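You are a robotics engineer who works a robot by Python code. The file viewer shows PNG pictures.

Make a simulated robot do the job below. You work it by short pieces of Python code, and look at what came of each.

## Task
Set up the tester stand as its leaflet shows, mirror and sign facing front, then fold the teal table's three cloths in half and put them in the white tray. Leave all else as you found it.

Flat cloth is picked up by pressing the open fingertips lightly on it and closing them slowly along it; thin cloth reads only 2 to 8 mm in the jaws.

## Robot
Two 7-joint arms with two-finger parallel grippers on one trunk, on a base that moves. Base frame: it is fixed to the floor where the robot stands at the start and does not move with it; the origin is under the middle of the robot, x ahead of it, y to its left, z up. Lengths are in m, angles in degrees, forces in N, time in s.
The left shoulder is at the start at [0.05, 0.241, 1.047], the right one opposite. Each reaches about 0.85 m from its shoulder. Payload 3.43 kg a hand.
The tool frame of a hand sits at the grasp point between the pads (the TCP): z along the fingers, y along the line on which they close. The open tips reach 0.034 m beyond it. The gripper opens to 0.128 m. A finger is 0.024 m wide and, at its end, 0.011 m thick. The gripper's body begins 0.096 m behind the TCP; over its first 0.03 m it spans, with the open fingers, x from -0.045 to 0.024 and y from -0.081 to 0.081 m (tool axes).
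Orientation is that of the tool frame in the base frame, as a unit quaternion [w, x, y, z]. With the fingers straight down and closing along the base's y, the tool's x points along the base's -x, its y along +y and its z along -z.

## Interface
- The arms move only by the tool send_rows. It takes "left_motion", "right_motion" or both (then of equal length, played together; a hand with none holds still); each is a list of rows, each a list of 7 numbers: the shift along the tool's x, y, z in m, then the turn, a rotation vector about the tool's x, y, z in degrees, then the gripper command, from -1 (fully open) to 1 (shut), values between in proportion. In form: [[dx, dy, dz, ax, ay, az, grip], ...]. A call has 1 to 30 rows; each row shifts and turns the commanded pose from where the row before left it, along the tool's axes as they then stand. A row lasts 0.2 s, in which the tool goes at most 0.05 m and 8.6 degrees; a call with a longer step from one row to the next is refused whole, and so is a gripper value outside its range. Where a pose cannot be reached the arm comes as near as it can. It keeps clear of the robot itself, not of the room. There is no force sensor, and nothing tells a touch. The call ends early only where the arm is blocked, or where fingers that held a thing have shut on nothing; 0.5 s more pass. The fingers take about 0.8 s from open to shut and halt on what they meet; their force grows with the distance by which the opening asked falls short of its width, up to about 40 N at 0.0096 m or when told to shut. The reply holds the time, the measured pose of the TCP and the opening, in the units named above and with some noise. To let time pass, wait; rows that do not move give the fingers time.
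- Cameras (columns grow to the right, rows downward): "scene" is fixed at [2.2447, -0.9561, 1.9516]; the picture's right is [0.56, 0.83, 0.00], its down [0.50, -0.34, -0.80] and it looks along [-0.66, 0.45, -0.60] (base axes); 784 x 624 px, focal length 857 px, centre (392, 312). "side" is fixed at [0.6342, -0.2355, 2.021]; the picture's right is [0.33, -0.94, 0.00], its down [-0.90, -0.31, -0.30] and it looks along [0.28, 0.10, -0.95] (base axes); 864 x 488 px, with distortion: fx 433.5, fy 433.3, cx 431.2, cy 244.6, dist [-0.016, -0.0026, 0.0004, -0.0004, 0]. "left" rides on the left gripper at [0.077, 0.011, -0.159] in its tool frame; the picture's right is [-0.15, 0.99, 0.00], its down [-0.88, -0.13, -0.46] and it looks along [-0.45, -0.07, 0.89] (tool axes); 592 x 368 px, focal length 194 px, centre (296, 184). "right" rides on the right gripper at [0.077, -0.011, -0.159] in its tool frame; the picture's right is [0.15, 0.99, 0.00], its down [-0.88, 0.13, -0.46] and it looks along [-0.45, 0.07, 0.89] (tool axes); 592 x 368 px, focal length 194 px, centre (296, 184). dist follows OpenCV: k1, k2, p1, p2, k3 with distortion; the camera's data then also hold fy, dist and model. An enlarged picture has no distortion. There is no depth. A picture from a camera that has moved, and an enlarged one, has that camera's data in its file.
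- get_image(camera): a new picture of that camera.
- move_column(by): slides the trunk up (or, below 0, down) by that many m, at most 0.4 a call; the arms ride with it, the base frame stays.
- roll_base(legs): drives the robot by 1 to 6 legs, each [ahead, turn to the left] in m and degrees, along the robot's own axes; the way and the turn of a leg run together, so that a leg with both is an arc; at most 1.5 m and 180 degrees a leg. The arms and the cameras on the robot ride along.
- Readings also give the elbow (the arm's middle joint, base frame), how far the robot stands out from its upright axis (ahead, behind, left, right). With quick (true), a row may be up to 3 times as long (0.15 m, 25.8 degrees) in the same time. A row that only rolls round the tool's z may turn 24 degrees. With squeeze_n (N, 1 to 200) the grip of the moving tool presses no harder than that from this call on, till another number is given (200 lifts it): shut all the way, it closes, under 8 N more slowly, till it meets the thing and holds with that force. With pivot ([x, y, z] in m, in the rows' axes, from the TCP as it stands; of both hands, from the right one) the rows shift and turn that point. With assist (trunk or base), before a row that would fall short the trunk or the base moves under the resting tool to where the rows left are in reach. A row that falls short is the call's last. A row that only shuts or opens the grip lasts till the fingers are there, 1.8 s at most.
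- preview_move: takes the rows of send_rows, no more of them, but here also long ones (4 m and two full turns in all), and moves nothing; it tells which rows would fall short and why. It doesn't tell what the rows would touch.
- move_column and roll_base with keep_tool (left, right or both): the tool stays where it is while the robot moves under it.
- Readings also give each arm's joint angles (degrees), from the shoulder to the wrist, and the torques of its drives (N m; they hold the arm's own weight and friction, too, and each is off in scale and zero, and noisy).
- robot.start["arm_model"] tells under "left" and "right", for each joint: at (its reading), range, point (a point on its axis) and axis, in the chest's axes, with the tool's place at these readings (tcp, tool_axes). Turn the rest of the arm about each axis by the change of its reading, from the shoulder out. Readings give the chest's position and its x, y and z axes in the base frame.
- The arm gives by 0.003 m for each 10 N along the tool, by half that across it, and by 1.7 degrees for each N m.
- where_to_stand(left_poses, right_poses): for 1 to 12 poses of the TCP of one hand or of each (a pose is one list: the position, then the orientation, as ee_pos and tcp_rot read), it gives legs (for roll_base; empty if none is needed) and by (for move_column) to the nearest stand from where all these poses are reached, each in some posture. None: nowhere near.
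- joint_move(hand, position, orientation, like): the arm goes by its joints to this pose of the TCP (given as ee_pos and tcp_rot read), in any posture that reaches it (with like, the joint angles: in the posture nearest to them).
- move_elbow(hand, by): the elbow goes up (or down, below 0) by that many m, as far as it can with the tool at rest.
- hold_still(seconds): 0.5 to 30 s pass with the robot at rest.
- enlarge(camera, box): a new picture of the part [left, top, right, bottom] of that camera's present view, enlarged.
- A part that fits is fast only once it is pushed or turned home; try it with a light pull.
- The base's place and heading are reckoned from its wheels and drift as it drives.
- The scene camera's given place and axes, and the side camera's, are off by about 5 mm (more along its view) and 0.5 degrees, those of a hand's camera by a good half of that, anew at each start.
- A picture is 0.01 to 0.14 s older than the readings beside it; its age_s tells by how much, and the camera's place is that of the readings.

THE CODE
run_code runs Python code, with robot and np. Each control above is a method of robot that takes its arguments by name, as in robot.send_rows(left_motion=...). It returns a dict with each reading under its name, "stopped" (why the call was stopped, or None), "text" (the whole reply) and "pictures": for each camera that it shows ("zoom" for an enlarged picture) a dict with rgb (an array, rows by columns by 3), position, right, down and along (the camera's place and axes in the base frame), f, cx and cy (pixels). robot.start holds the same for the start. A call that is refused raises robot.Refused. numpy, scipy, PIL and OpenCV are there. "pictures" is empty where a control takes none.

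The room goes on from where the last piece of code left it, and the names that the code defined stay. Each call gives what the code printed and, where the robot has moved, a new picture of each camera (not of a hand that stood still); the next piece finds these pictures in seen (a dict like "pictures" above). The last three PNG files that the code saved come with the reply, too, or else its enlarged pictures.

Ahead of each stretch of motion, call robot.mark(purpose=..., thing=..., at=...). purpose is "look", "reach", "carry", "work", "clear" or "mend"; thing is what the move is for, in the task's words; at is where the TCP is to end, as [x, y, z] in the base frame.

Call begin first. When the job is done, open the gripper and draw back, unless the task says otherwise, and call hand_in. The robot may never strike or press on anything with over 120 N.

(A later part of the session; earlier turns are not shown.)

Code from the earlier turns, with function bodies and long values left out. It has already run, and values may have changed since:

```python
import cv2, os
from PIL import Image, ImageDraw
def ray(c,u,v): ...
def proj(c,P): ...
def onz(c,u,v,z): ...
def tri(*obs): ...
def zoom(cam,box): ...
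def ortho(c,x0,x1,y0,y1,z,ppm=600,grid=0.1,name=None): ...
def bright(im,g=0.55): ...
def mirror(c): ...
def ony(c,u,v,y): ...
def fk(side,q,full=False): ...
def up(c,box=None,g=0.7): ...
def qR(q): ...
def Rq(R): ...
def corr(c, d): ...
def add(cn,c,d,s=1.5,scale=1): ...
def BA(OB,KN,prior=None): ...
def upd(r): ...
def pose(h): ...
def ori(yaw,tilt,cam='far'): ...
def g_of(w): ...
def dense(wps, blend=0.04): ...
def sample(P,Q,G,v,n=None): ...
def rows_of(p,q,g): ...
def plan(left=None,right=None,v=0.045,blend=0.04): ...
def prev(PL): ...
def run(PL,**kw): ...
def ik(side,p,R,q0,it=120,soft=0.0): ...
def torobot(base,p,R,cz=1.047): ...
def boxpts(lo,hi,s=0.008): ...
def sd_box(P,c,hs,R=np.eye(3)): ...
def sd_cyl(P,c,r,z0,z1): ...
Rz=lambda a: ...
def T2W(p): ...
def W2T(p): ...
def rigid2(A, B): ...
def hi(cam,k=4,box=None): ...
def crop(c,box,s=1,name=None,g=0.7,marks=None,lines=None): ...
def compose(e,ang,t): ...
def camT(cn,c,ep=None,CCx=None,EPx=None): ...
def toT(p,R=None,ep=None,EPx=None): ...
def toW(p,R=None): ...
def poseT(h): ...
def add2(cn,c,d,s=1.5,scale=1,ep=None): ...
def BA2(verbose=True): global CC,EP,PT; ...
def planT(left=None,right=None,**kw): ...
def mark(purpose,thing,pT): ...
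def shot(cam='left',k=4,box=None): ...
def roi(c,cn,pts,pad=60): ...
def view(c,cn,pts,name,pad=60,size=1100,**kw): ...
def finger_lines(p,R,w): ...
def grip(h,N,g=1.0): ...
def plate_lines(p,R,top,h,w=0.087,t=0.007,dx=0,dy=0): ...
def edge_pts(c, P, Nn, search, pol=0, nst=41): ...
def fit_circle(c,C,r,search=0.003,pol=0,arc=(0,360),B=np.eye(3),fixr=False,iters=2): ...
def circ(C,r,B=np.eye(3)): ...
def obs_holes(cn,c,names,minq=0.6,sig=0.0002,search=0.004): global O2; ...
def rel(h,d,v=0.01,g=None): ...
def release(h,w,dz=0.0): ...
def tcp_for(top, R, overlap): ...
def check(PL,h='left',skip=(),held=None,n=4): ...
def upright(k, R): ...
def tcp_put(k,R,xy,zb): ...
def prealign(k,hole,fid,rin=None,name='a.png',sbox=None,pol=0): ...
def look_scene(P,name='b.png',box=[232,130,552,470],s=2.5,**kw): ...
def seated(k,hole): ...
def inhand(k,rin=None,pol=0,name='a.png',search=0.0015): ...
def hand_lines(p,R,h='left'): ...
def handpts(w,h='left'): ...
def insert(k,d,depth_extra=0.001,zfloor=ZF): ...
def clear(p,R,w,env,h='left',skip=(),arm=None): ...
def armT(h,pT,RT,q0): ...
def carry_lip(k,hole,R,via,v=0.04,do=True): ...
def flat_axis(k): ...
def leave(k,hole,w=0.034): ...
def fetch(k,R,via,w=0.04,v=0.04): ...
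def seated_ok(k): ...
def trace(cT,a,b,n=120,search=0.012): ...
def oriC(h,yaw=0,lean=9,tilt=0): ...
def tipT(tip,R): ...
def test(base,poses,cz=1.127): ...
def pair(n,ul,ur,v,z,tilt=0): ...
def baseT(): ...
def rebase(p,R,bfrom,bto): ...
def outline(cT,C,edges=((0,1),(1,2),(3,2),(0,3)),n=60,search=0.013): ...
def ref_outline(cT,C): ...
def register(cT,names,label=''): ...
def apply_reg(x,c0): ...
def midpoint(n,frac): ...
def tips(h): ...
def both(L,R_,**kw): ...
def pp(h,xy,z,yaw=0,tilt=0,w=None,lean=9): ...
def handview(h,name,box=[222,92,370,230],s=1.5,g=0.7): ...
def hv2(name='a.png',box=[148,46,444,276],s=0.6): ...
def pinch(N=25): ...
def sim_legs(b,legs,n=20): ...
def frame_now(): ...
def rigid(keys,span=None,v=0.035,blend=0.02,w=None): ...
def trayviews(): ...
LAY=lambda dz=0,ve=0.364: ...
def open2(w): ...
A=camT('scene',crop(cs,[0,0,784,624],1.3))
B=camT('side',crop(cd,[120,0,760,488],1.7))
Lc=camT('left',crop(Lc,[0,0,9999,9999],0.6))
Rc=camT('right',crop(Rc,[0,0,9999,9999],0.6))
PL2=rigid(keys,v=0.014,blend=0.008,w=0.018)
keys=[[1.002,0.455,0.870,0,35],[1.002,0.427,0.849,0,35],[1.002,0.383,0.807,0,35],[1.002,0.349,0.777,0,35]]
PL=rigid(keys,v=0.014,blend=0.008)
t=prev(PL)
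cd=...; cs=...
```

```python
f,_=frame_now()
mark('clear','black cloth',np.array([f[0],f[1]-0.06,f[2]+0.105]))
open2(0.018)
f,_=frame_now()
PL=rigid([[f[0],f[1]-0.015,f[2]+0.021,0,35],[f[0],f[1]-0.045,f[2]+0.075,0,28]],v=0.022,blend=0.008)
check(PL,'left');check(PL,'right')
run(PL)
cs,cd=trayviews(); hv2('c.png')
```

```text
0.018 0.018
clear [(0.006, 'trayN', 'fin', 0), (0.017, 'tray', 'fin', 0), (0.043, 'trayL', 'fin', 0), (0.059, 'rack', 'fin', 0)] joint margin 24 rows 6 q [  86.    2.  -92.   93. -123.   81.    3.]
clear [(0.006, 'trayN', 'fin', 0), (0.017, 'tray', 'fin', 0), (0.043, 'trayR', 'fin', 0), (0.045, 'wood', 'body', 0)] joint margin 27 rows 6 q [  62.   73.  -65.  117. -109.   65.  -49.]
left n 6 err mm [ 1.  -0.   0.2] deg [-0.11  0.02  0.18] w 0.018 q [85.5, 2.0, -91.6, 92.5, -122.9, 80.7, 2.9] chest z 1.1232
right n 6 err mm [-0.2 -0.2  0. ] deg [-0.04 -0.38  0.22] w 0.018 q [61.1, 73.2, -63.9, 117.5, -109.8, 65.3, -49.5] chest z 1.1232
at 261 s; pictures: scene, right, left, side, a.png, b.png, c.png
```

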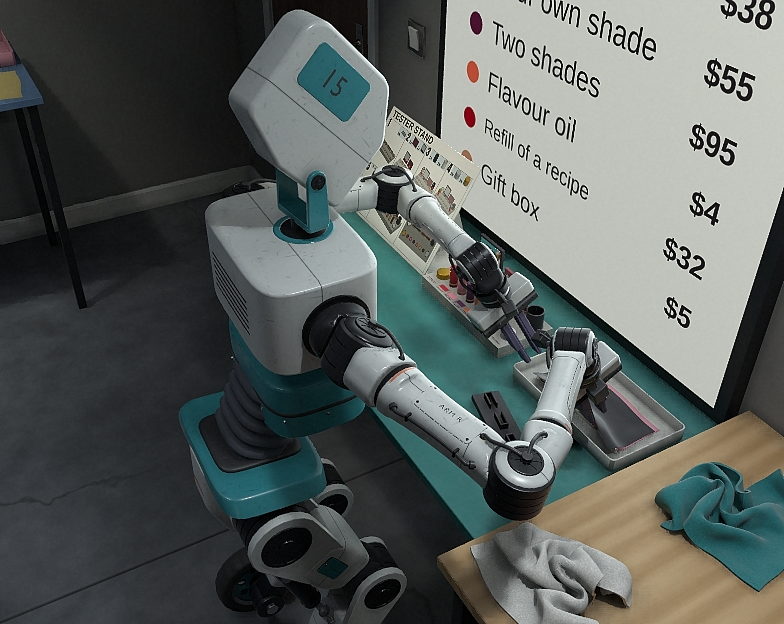

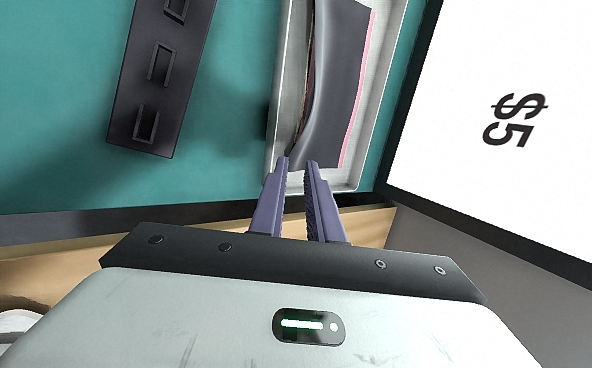

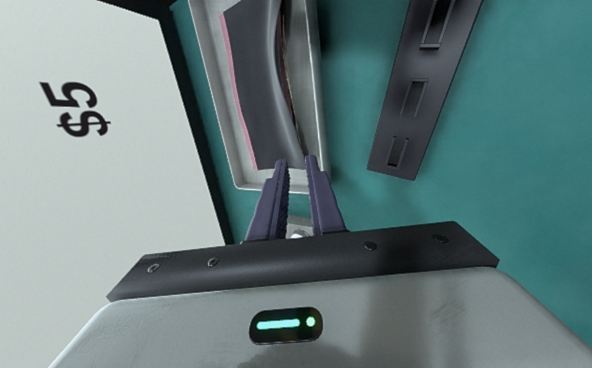

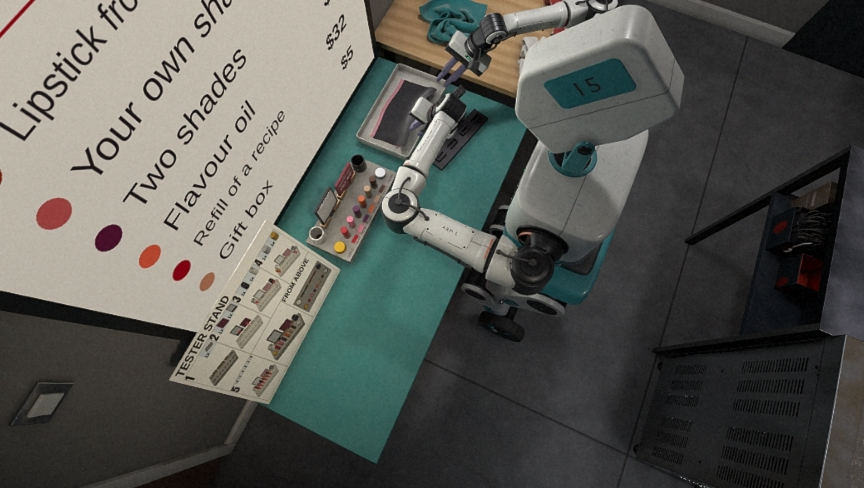

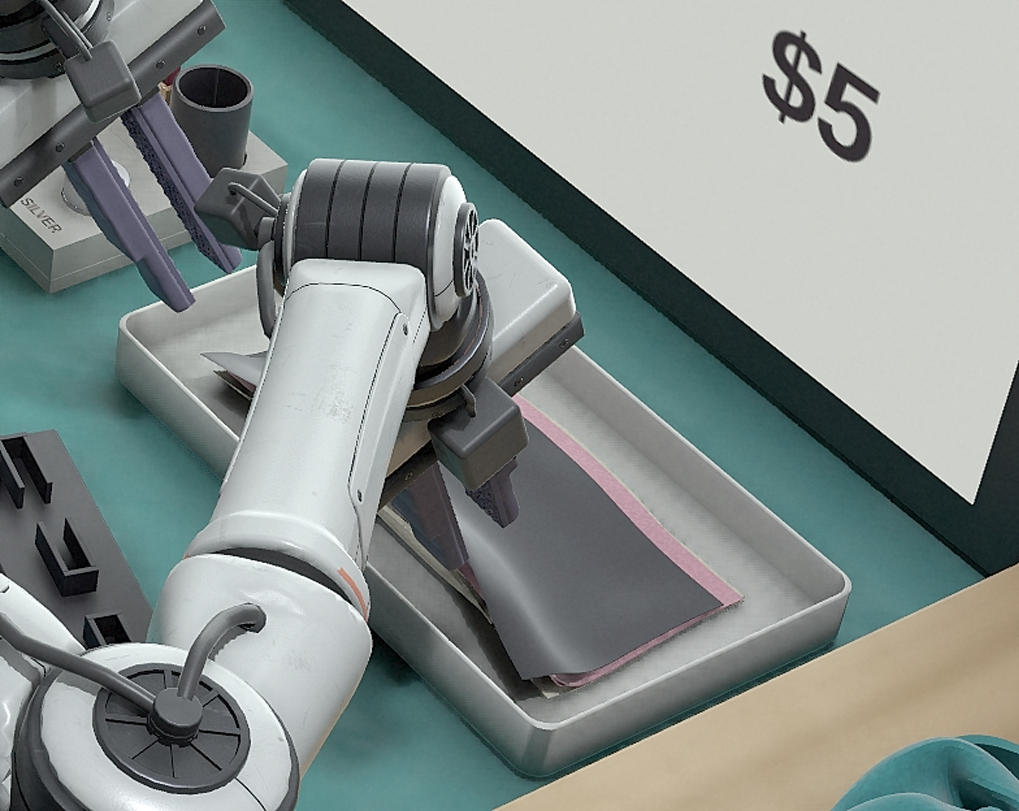

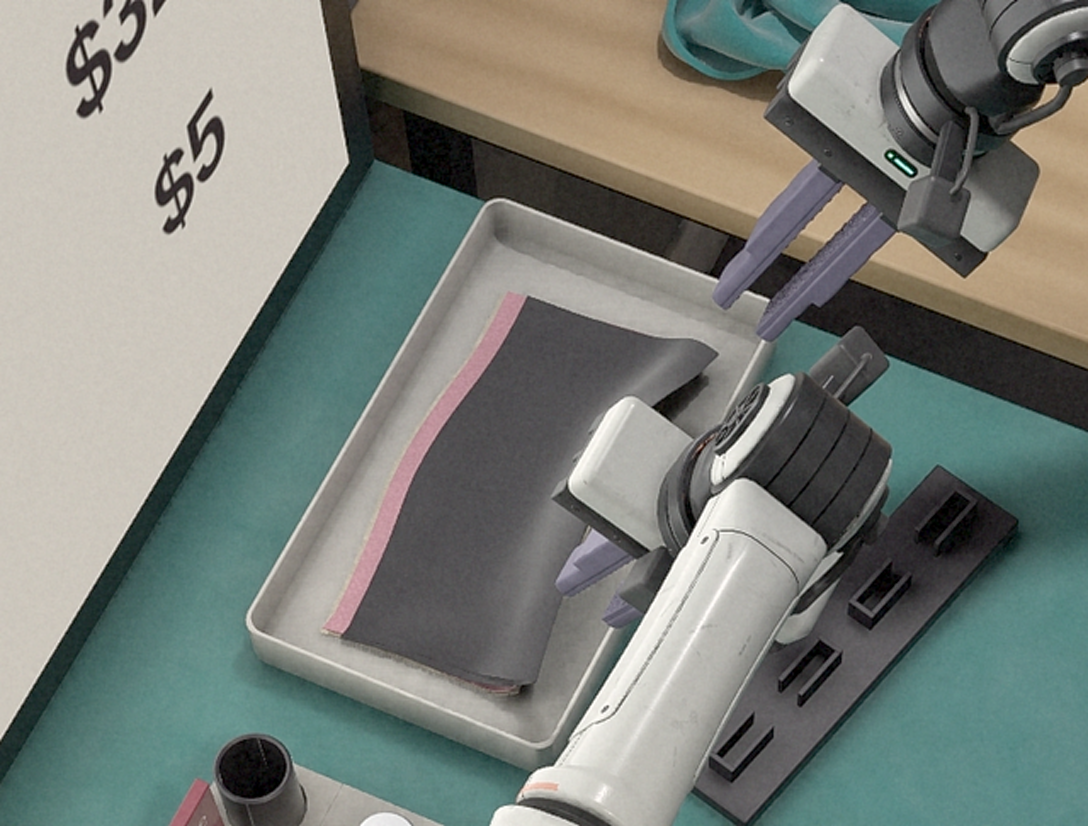

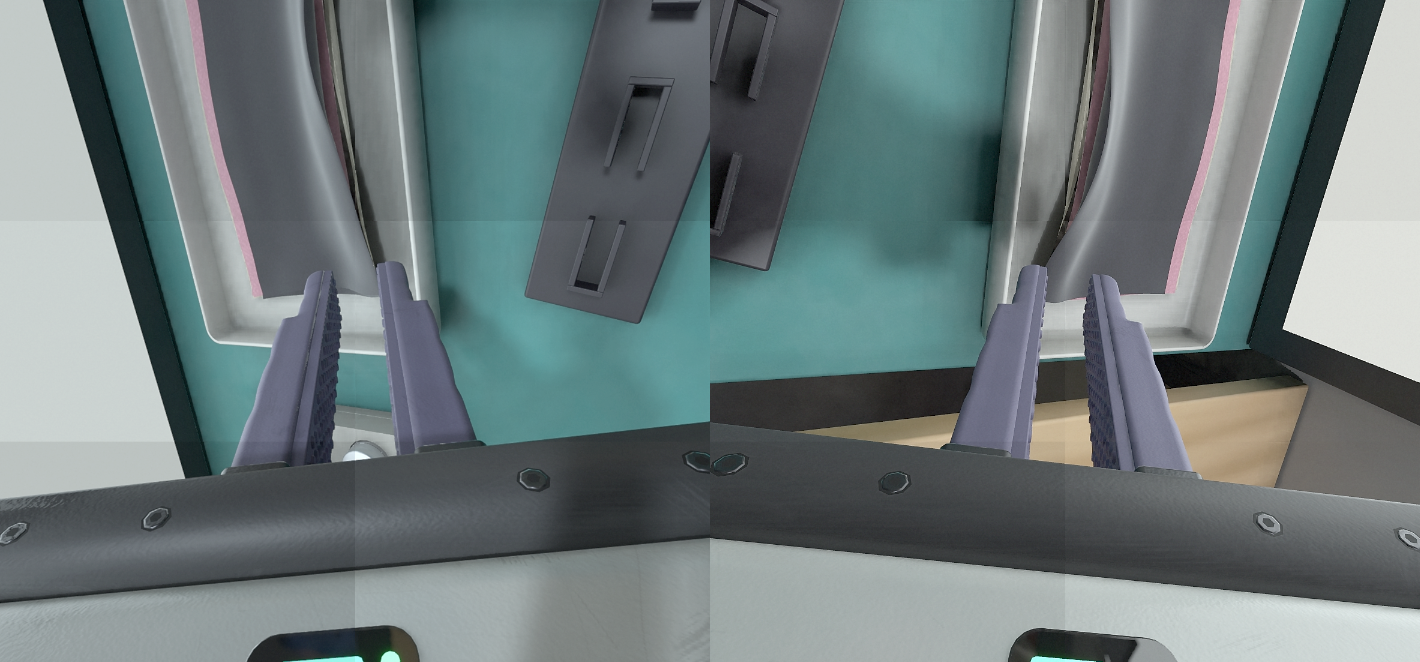

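```python
Lh=shot('left',5,[200,0,380,200]); Rh=shot('right',5,[230,0,410,200])
Lh2=crop(Lh,[0,0,9999,9999],1.0,'a.png',g=0.6); Rh2=crop(Rh,[0,0,9999,9999],1.0,'b.png',g=0.6)
crop(zoom('scene',[560,380,670,468]),[0,0,784,624],1.4,'c.png');
print(Lh2['rgb'].shape)
```

```text
(1104, 1184, 3)
at 261 s; pictures: a.png, b.png, c.png
```

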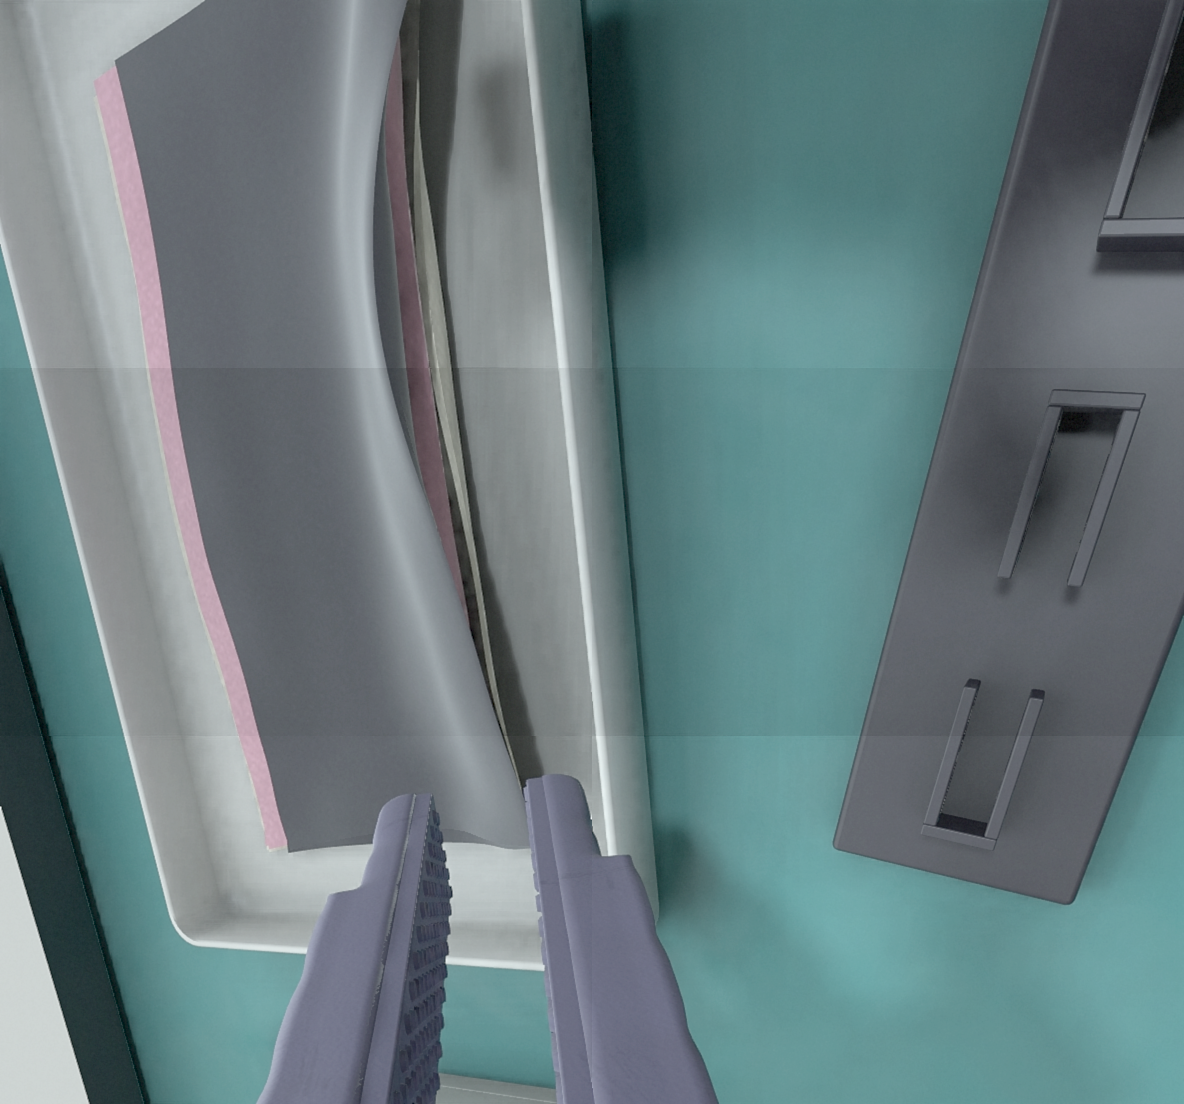

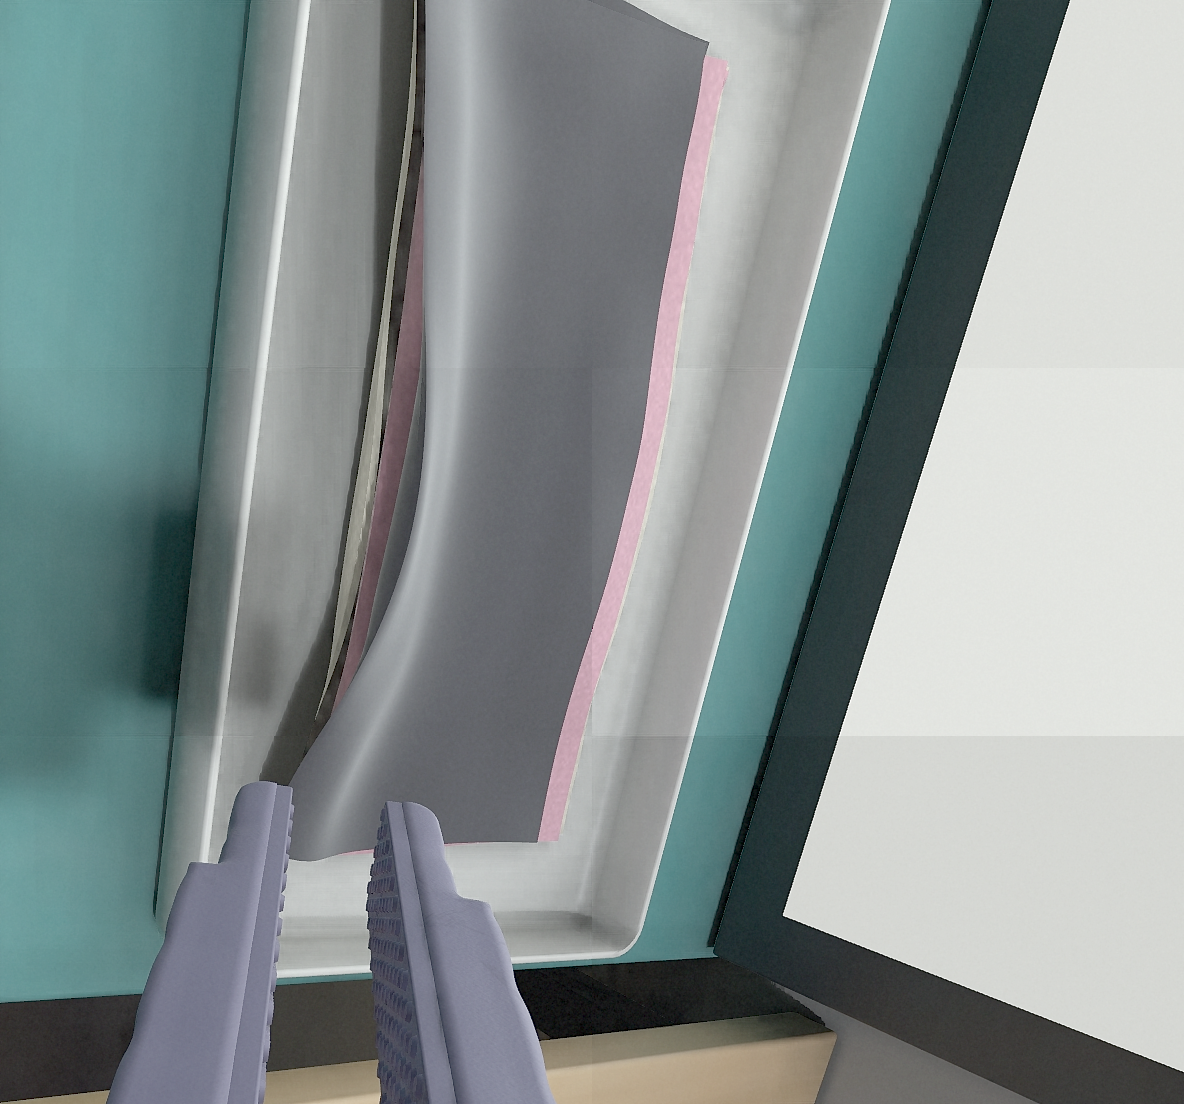

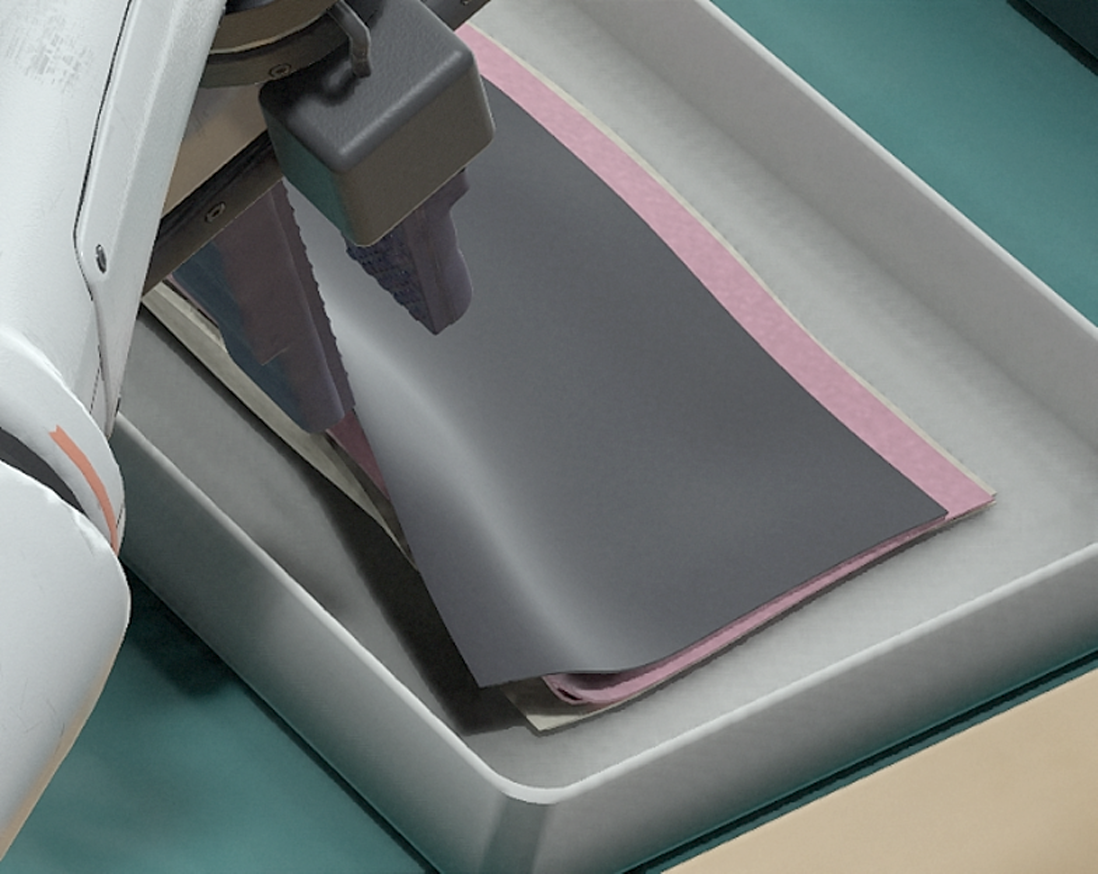

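```python
Cc=camT('scene',crop(zoom('scene',[560,380,670,468]),[0,0,784,624],1.4))
LT=camT('left',Lh2); RT_=camT('right',Rh2)
def dens(c): 
    c=np.array(c,float); return np.vstack([a+(b-a)*np.linspace(0,1,60)[:,None] for a,b in zip(c[:-1],c[1:])])
cl=dens([(520,790),(470,630),(420,470),(385,370),(373,280),(378,150),(405,0)])
cr=dens([(290,780),(335,705),(375,635),(410,555),(424,470),(427,350),(422,200),(425,0)])
for a in [(480,686),(440,612),(410,552),(385,490),(358,412)]:
    r=min((tri((Cc,*a),(LT,*b)) for b in cl),key=lambda t:t[1]); r2=min((tri((Cc,*a),(RT_,*b)) for b in cr),key=lambda t:t[1]); print(a,r[0],round(r[1],4),r2[0],round(r2[1],4))
for b in [(520,790),(470,630),(420,470),(385,370),(373,280),(378,150)]:
    print(b,[ (lambda o,d:(o+d*(z-o[2])/d[2]).round(3).tolist())(*ray(LT,*b)) for z in(0.775,0.785,0.795)])
crop(Cc,[0,0,9999,9999],0.5,'a.png',g=1);
```

```text
(480, 686) [1.0148 0.4575 0.6074] 0.0 [0.958  0.5237 0.5238] 0.0
(440, 612) [1.016  0.4386 0.6404] 0.0 [1.1043 0.3373 0.7676] 0.0
(410, 552) [1.0174 0.4238 0.6666] 0.0 [1.0964 0.3344 0.7783] 0.0
(385, 490) [1.0786 0.3439 0.7752] 0.0 [1.0837 0.3382 0.7822] 0.0
(358, 412) [1.0567 0.356  0.7721] 0.0 [1.0215 0.395  0.7243] 0.0
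(520, 790) [[0.898, 0.335, 0.775], [0.9, 0.33, 0.785], [0.902, 0.325, 0.795]]
(470, 630) [[0.945, 0.345, 0.775], [0.945, 0.339, 0.785], [0.945, 0.333, 0.795]]
(420, 470) [[0.988, 0.354, 0.775], [0.987, 0.348, 0.785], [0.985, 0.341, 0.795]]
(385, 370) [[1.015, 0.36, 0.775], [1.012, 0.354, 0.785], [1.01, 0.347, 0.795]]
(373, 280) [[1.036, 0.36, 0.775], [1.032, 0.353, 0.785], [1.029, 0.347, 0.795]]
(378, 150) [[1.063, 0.352, 0.775], [1.058, 0.346, 0.785], [1.054, 0.34, 0.795]]
at 261 s; pictures: a.png
```

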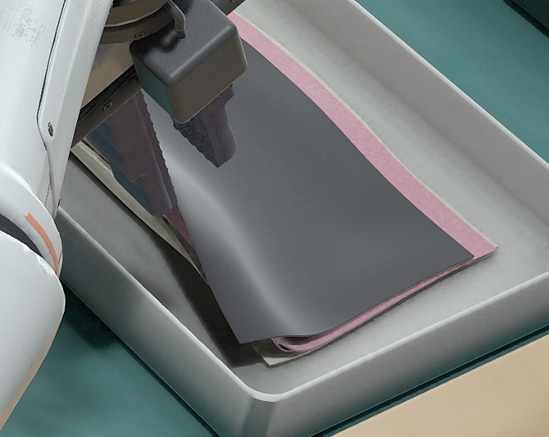

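```python
PL=rigid([[0.95,0.25,0.915,0,20],[0.79,0.19,0.95,0,12]],span=0.32,w=0.128,v=0.04,blend=0.03)
check(PL,'left');check(PL,'right'); t=prev(PL); print(t)
```

```text
clear [(0.067, 'trayN', 'fin', 0), (0.082, 'rack', 'fin', 0), (0.082, 'trayL', 'fin', 0), (0.096, 'tray', 'fin', 0)] joint margin 13 rows 10 q [ 91.  55. -71. 131. -87.  93. -13.]
clear [(0.067, 'trayN', 'fin', 0), (0.081, 'trayR', 'fin', 0), (0.089, 'wood', 'body', 0), (0.096, 'tray', 'fin', 0)] joint margin 15 rows 10 q [ 81.  50. -60. 128. -90. 100. -17.]
every row is in reach
at 261 s; pictures: scene, side
```

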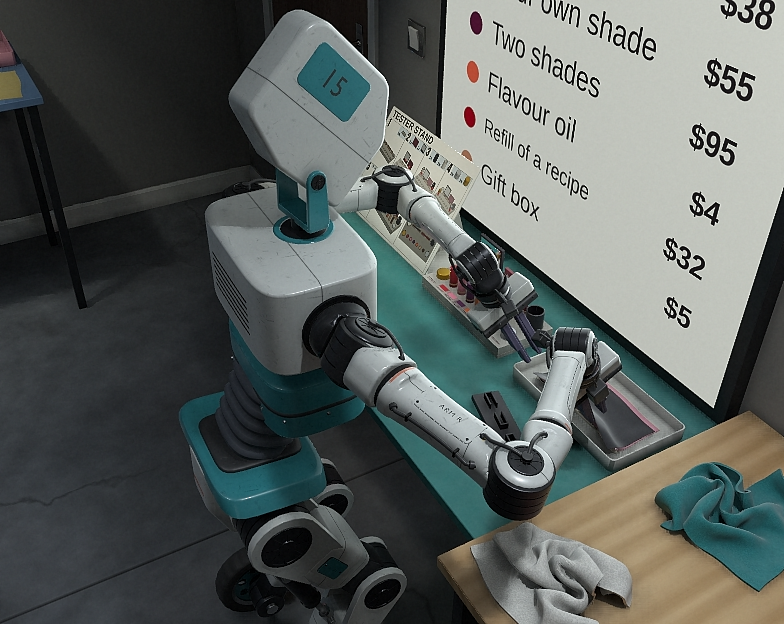

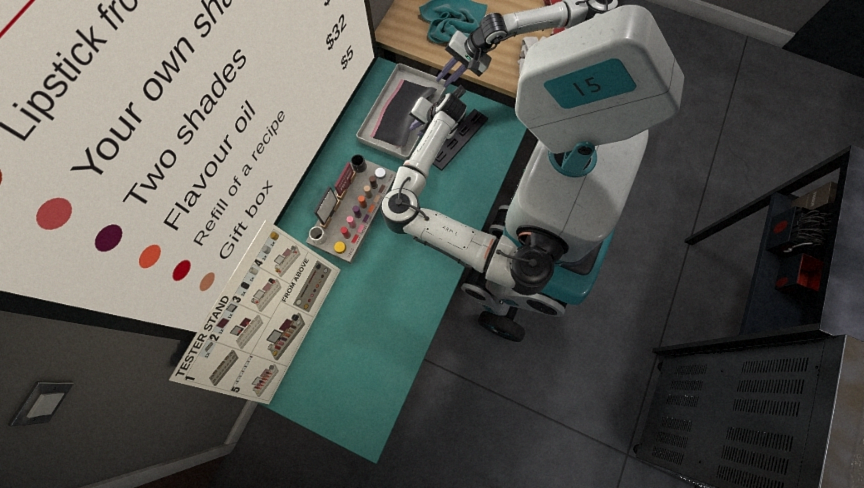

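```python
mark('clear','black cloth',np.array([0.79,0.183,0.983]))
run(PL); print(frame_now())
cs,cd=trayviews()
crop(zoom('side',[295,145,405,275]),[0,0,9999,9999],2.0,'c.png');
```

```text
left n 10 err mm [0.2 0.3 1.1] deg [-0.08  0.26 -0.04] w 0.1279 q [91.3, 54.6, -71.1, 130.6, -86.2, 93.5, -13.1] chest z 1.1215
right n 10 err mm [ 0.9 -0.2  1.1] deg [0.07 0.24 0.15] w 0.1279 q [81.7, 50.6, -60.9, 128.4, -89.2, 98.9, -16.8] chest z 1.1215
(array([ 0.7904,  0.19  ,  0.951 , -0.0662, 11.9667]), np.float64(0.3206948684793559))
at 264 s; pictures: scene, right, left, side, a.png, b.png, c.png
```

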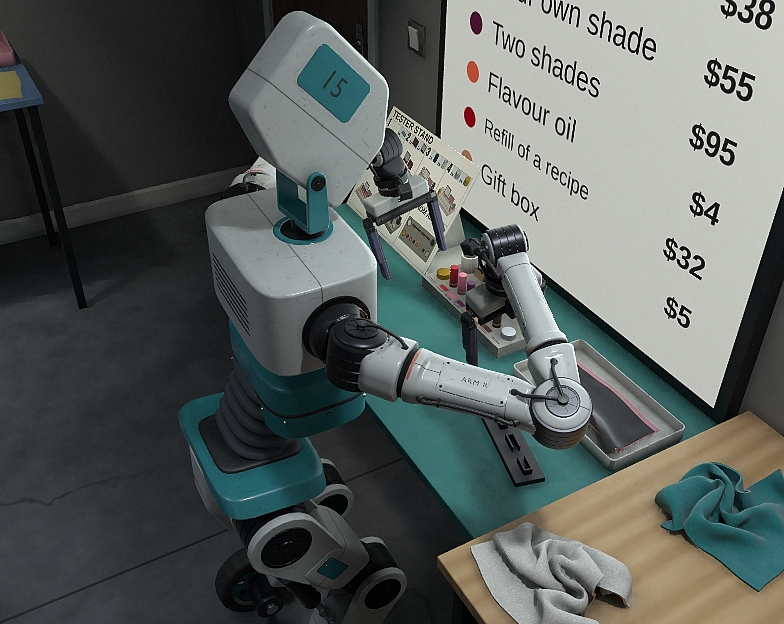

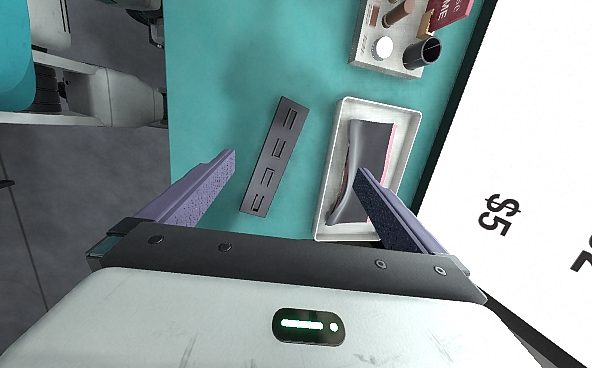

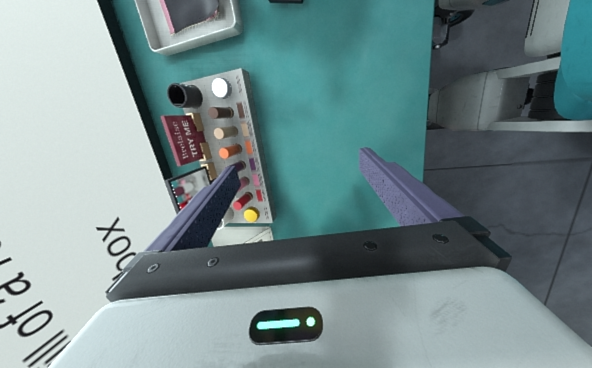

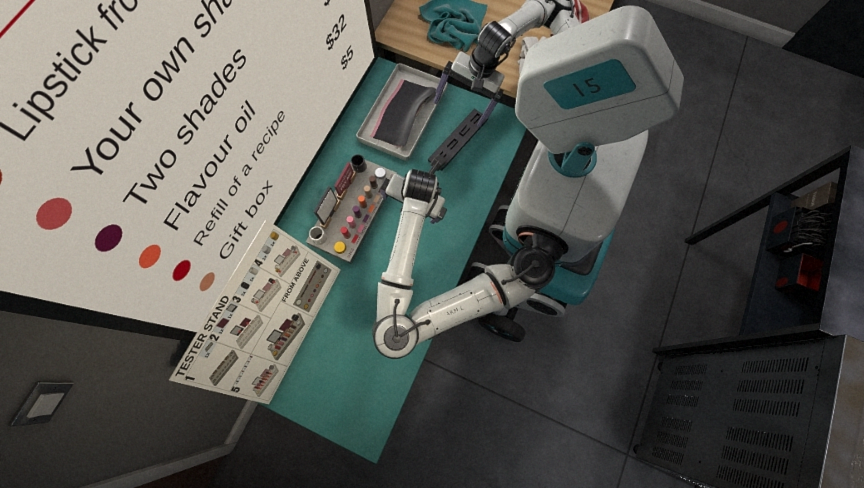

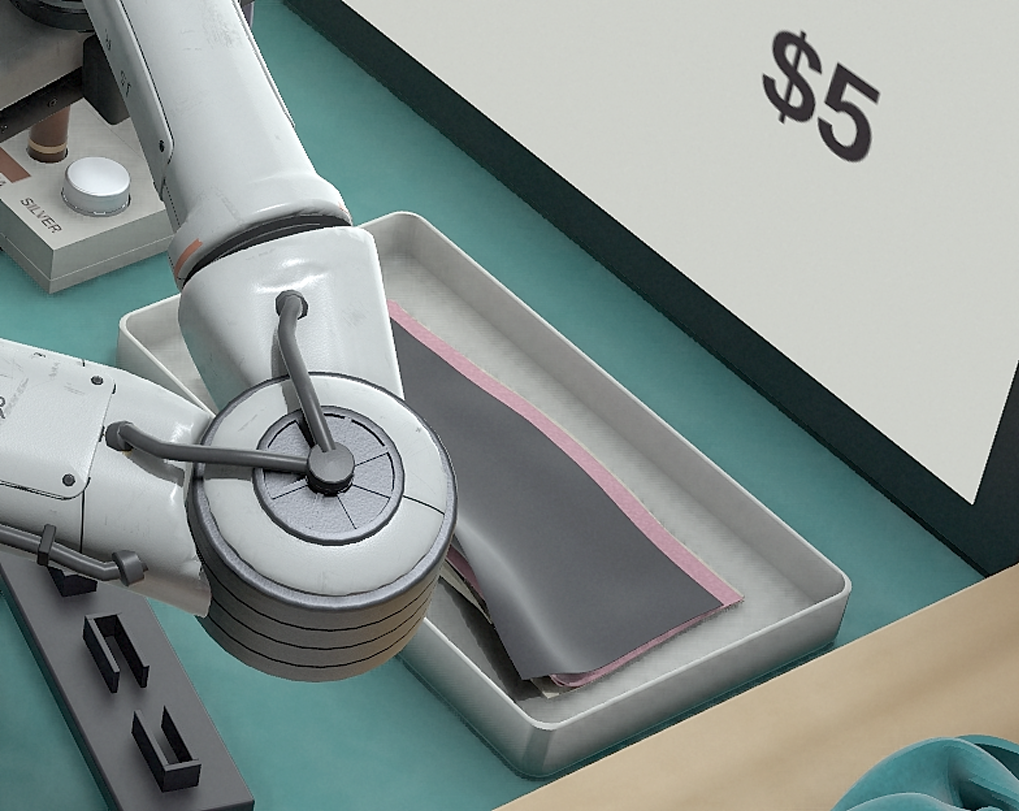

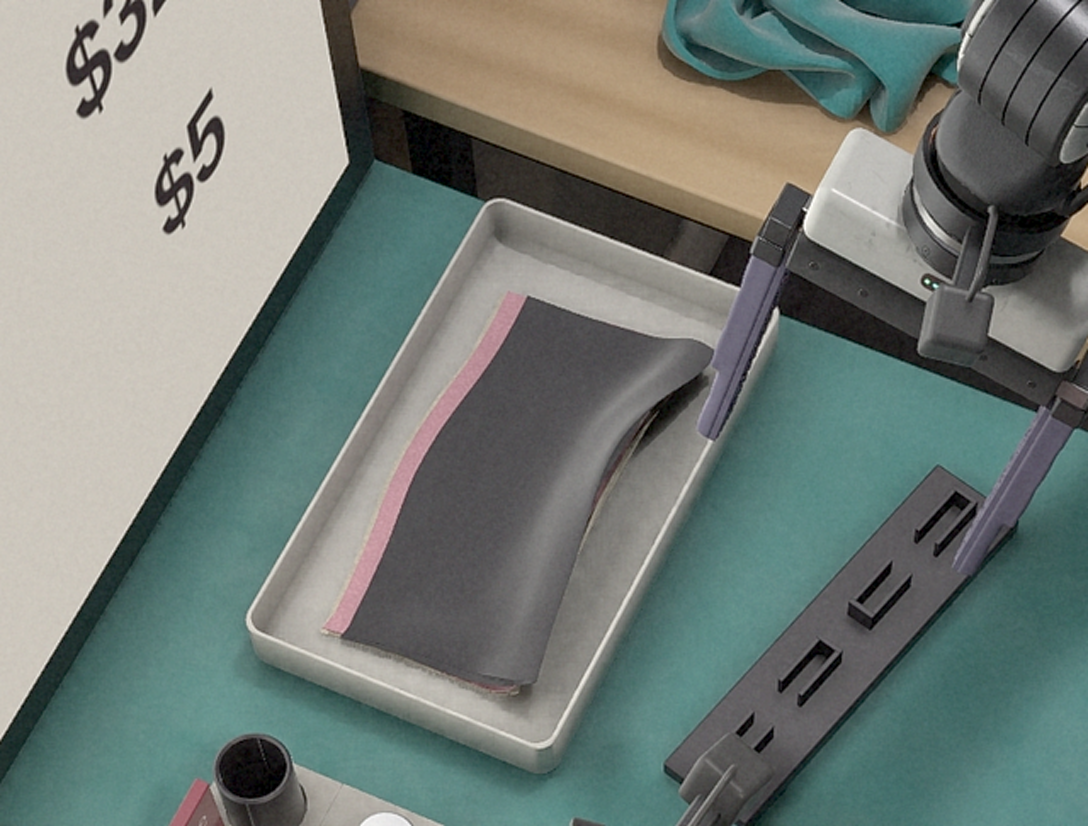

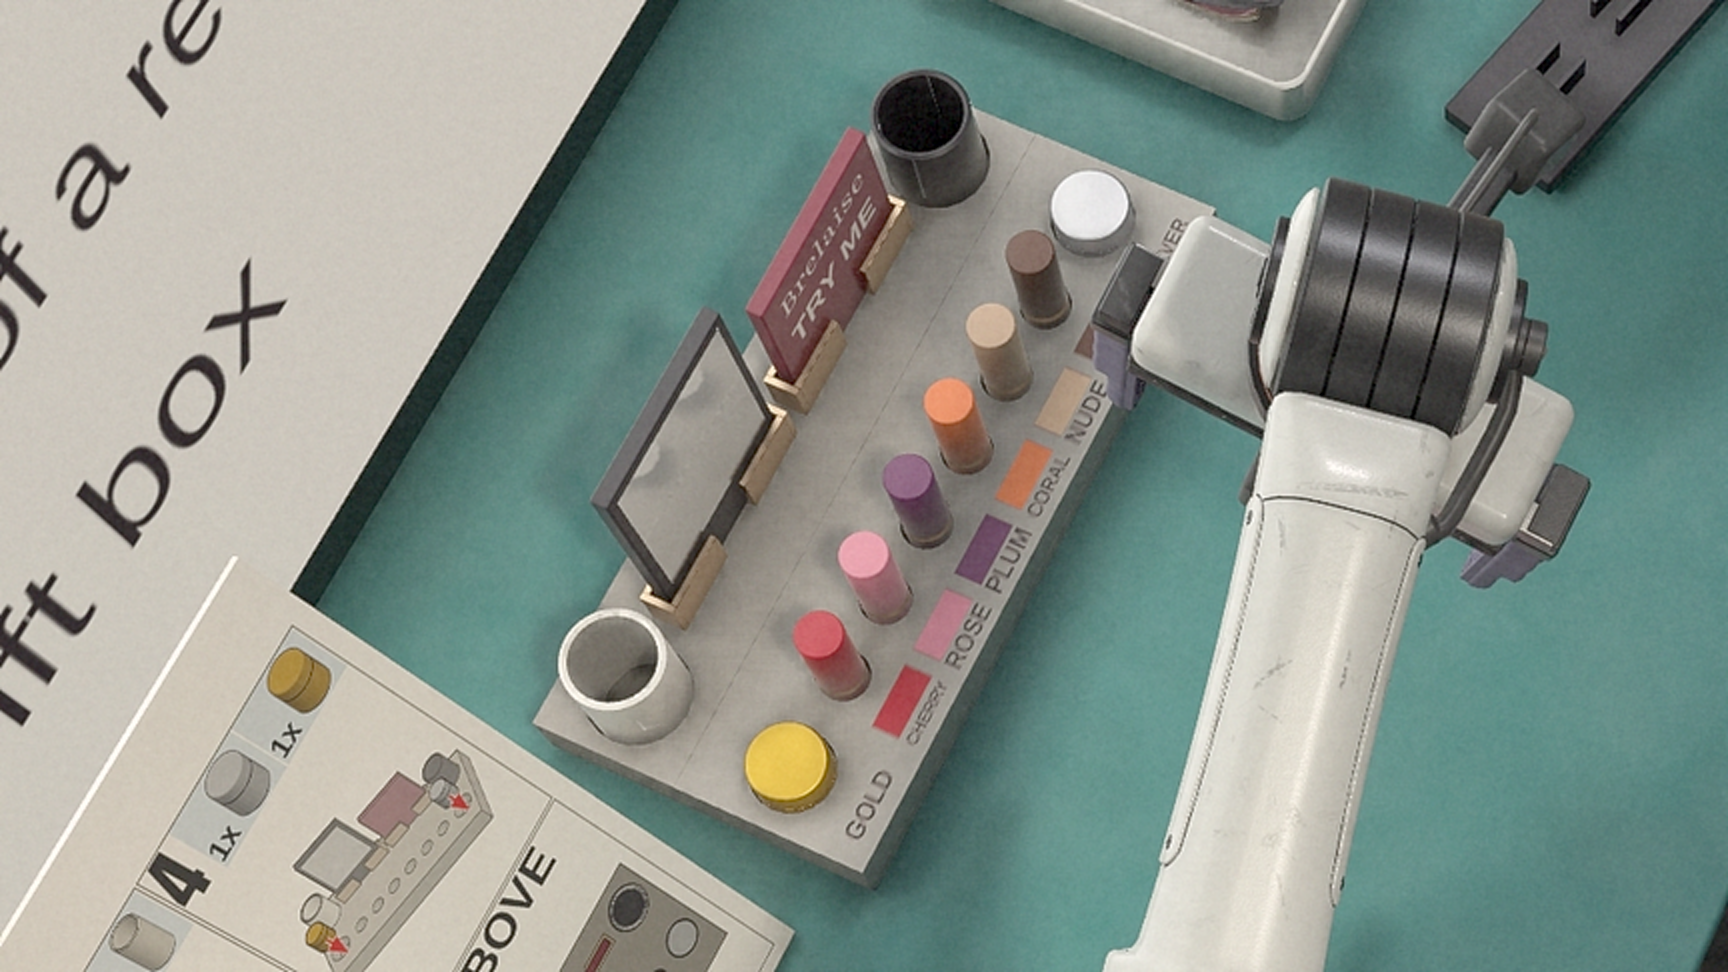

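```python
s0=robot.start['pictures']
n1=robot.get_image(camera='scene')['pictures']['scene']['rgb']; n2=robot.get_image(camera='side')['pictures']['side']['rgb']
Image.fromarray(np.hstack([s0['scene']['rgb'],n1])).save('a.png')
Image.fromarray(np.vstack([s0['side']['rgb'],n2])).save('b.png')
z1=zoom('left',[145,0,245,62])['rgb']; z2=zoom('right',[315,100,415,162])['rgb']
Image.fromarray(np.vstack([cv2.resize(bright(z,0.7),None,fx=1.6,fy=1.6) for z in(z1,z2)])).save('c.png')
```

```text
at 264 s; pictures: a.png, b.png, c.png
```

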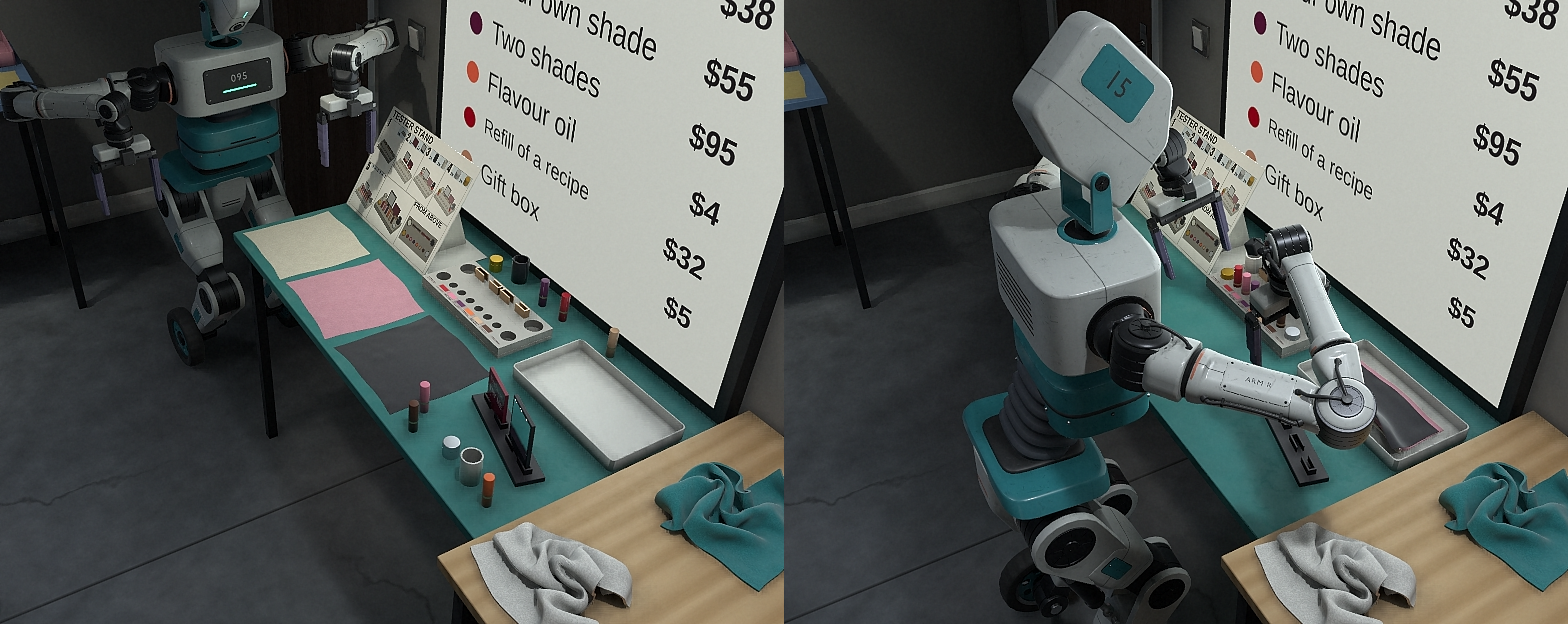

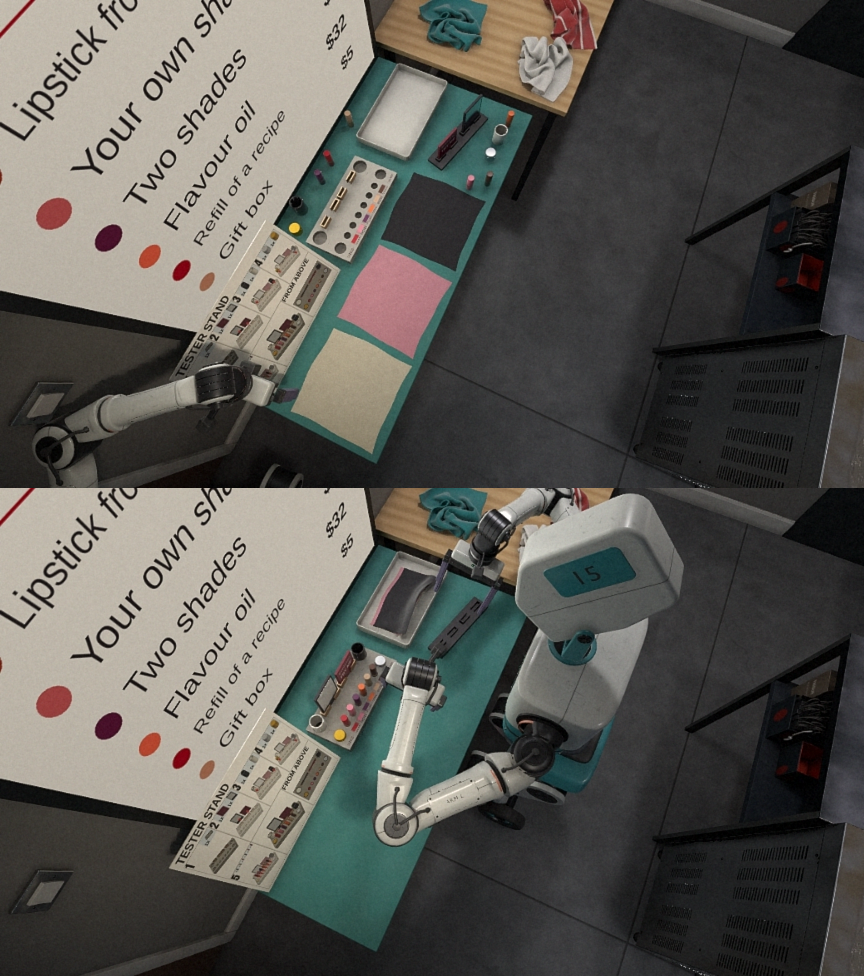

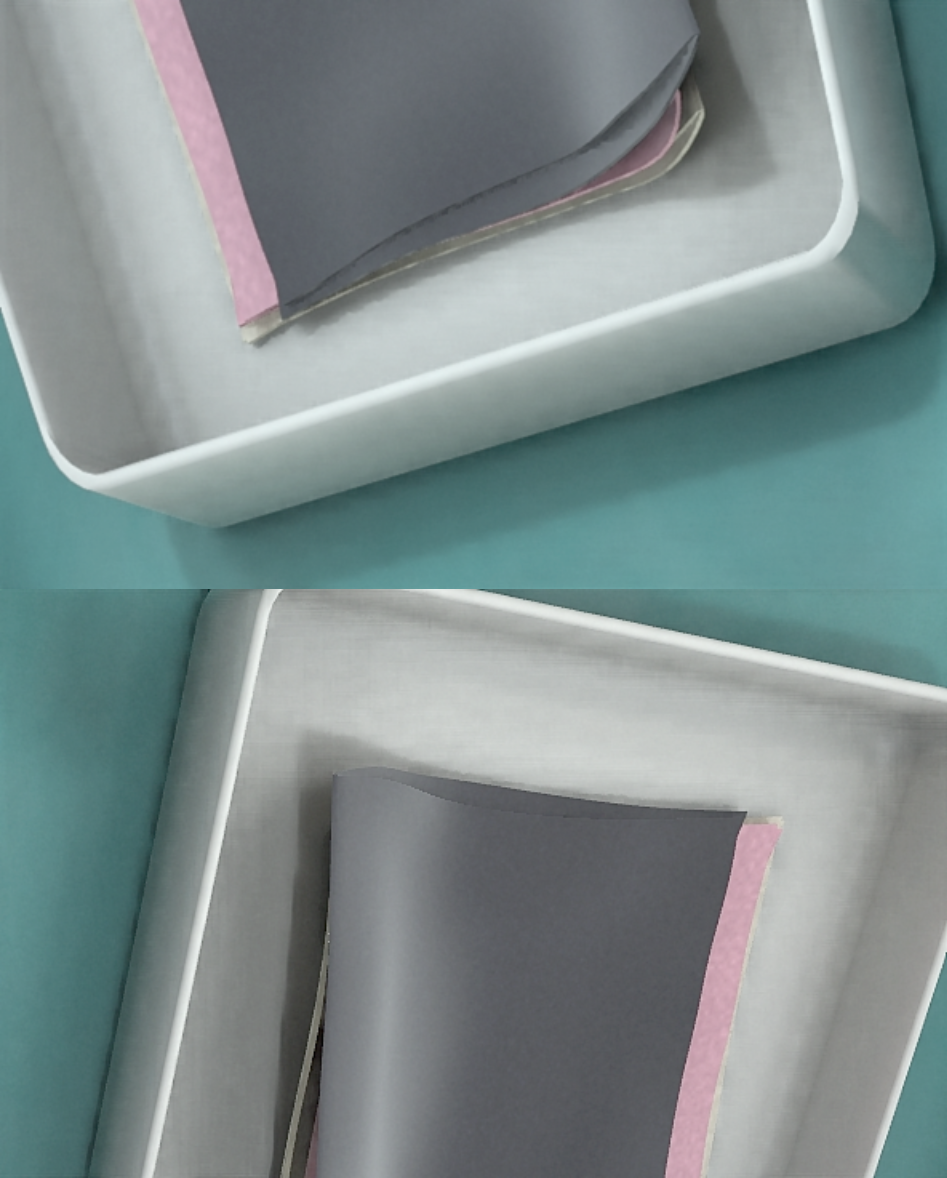

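Request:
hand_in()

```text
Handed in.
```

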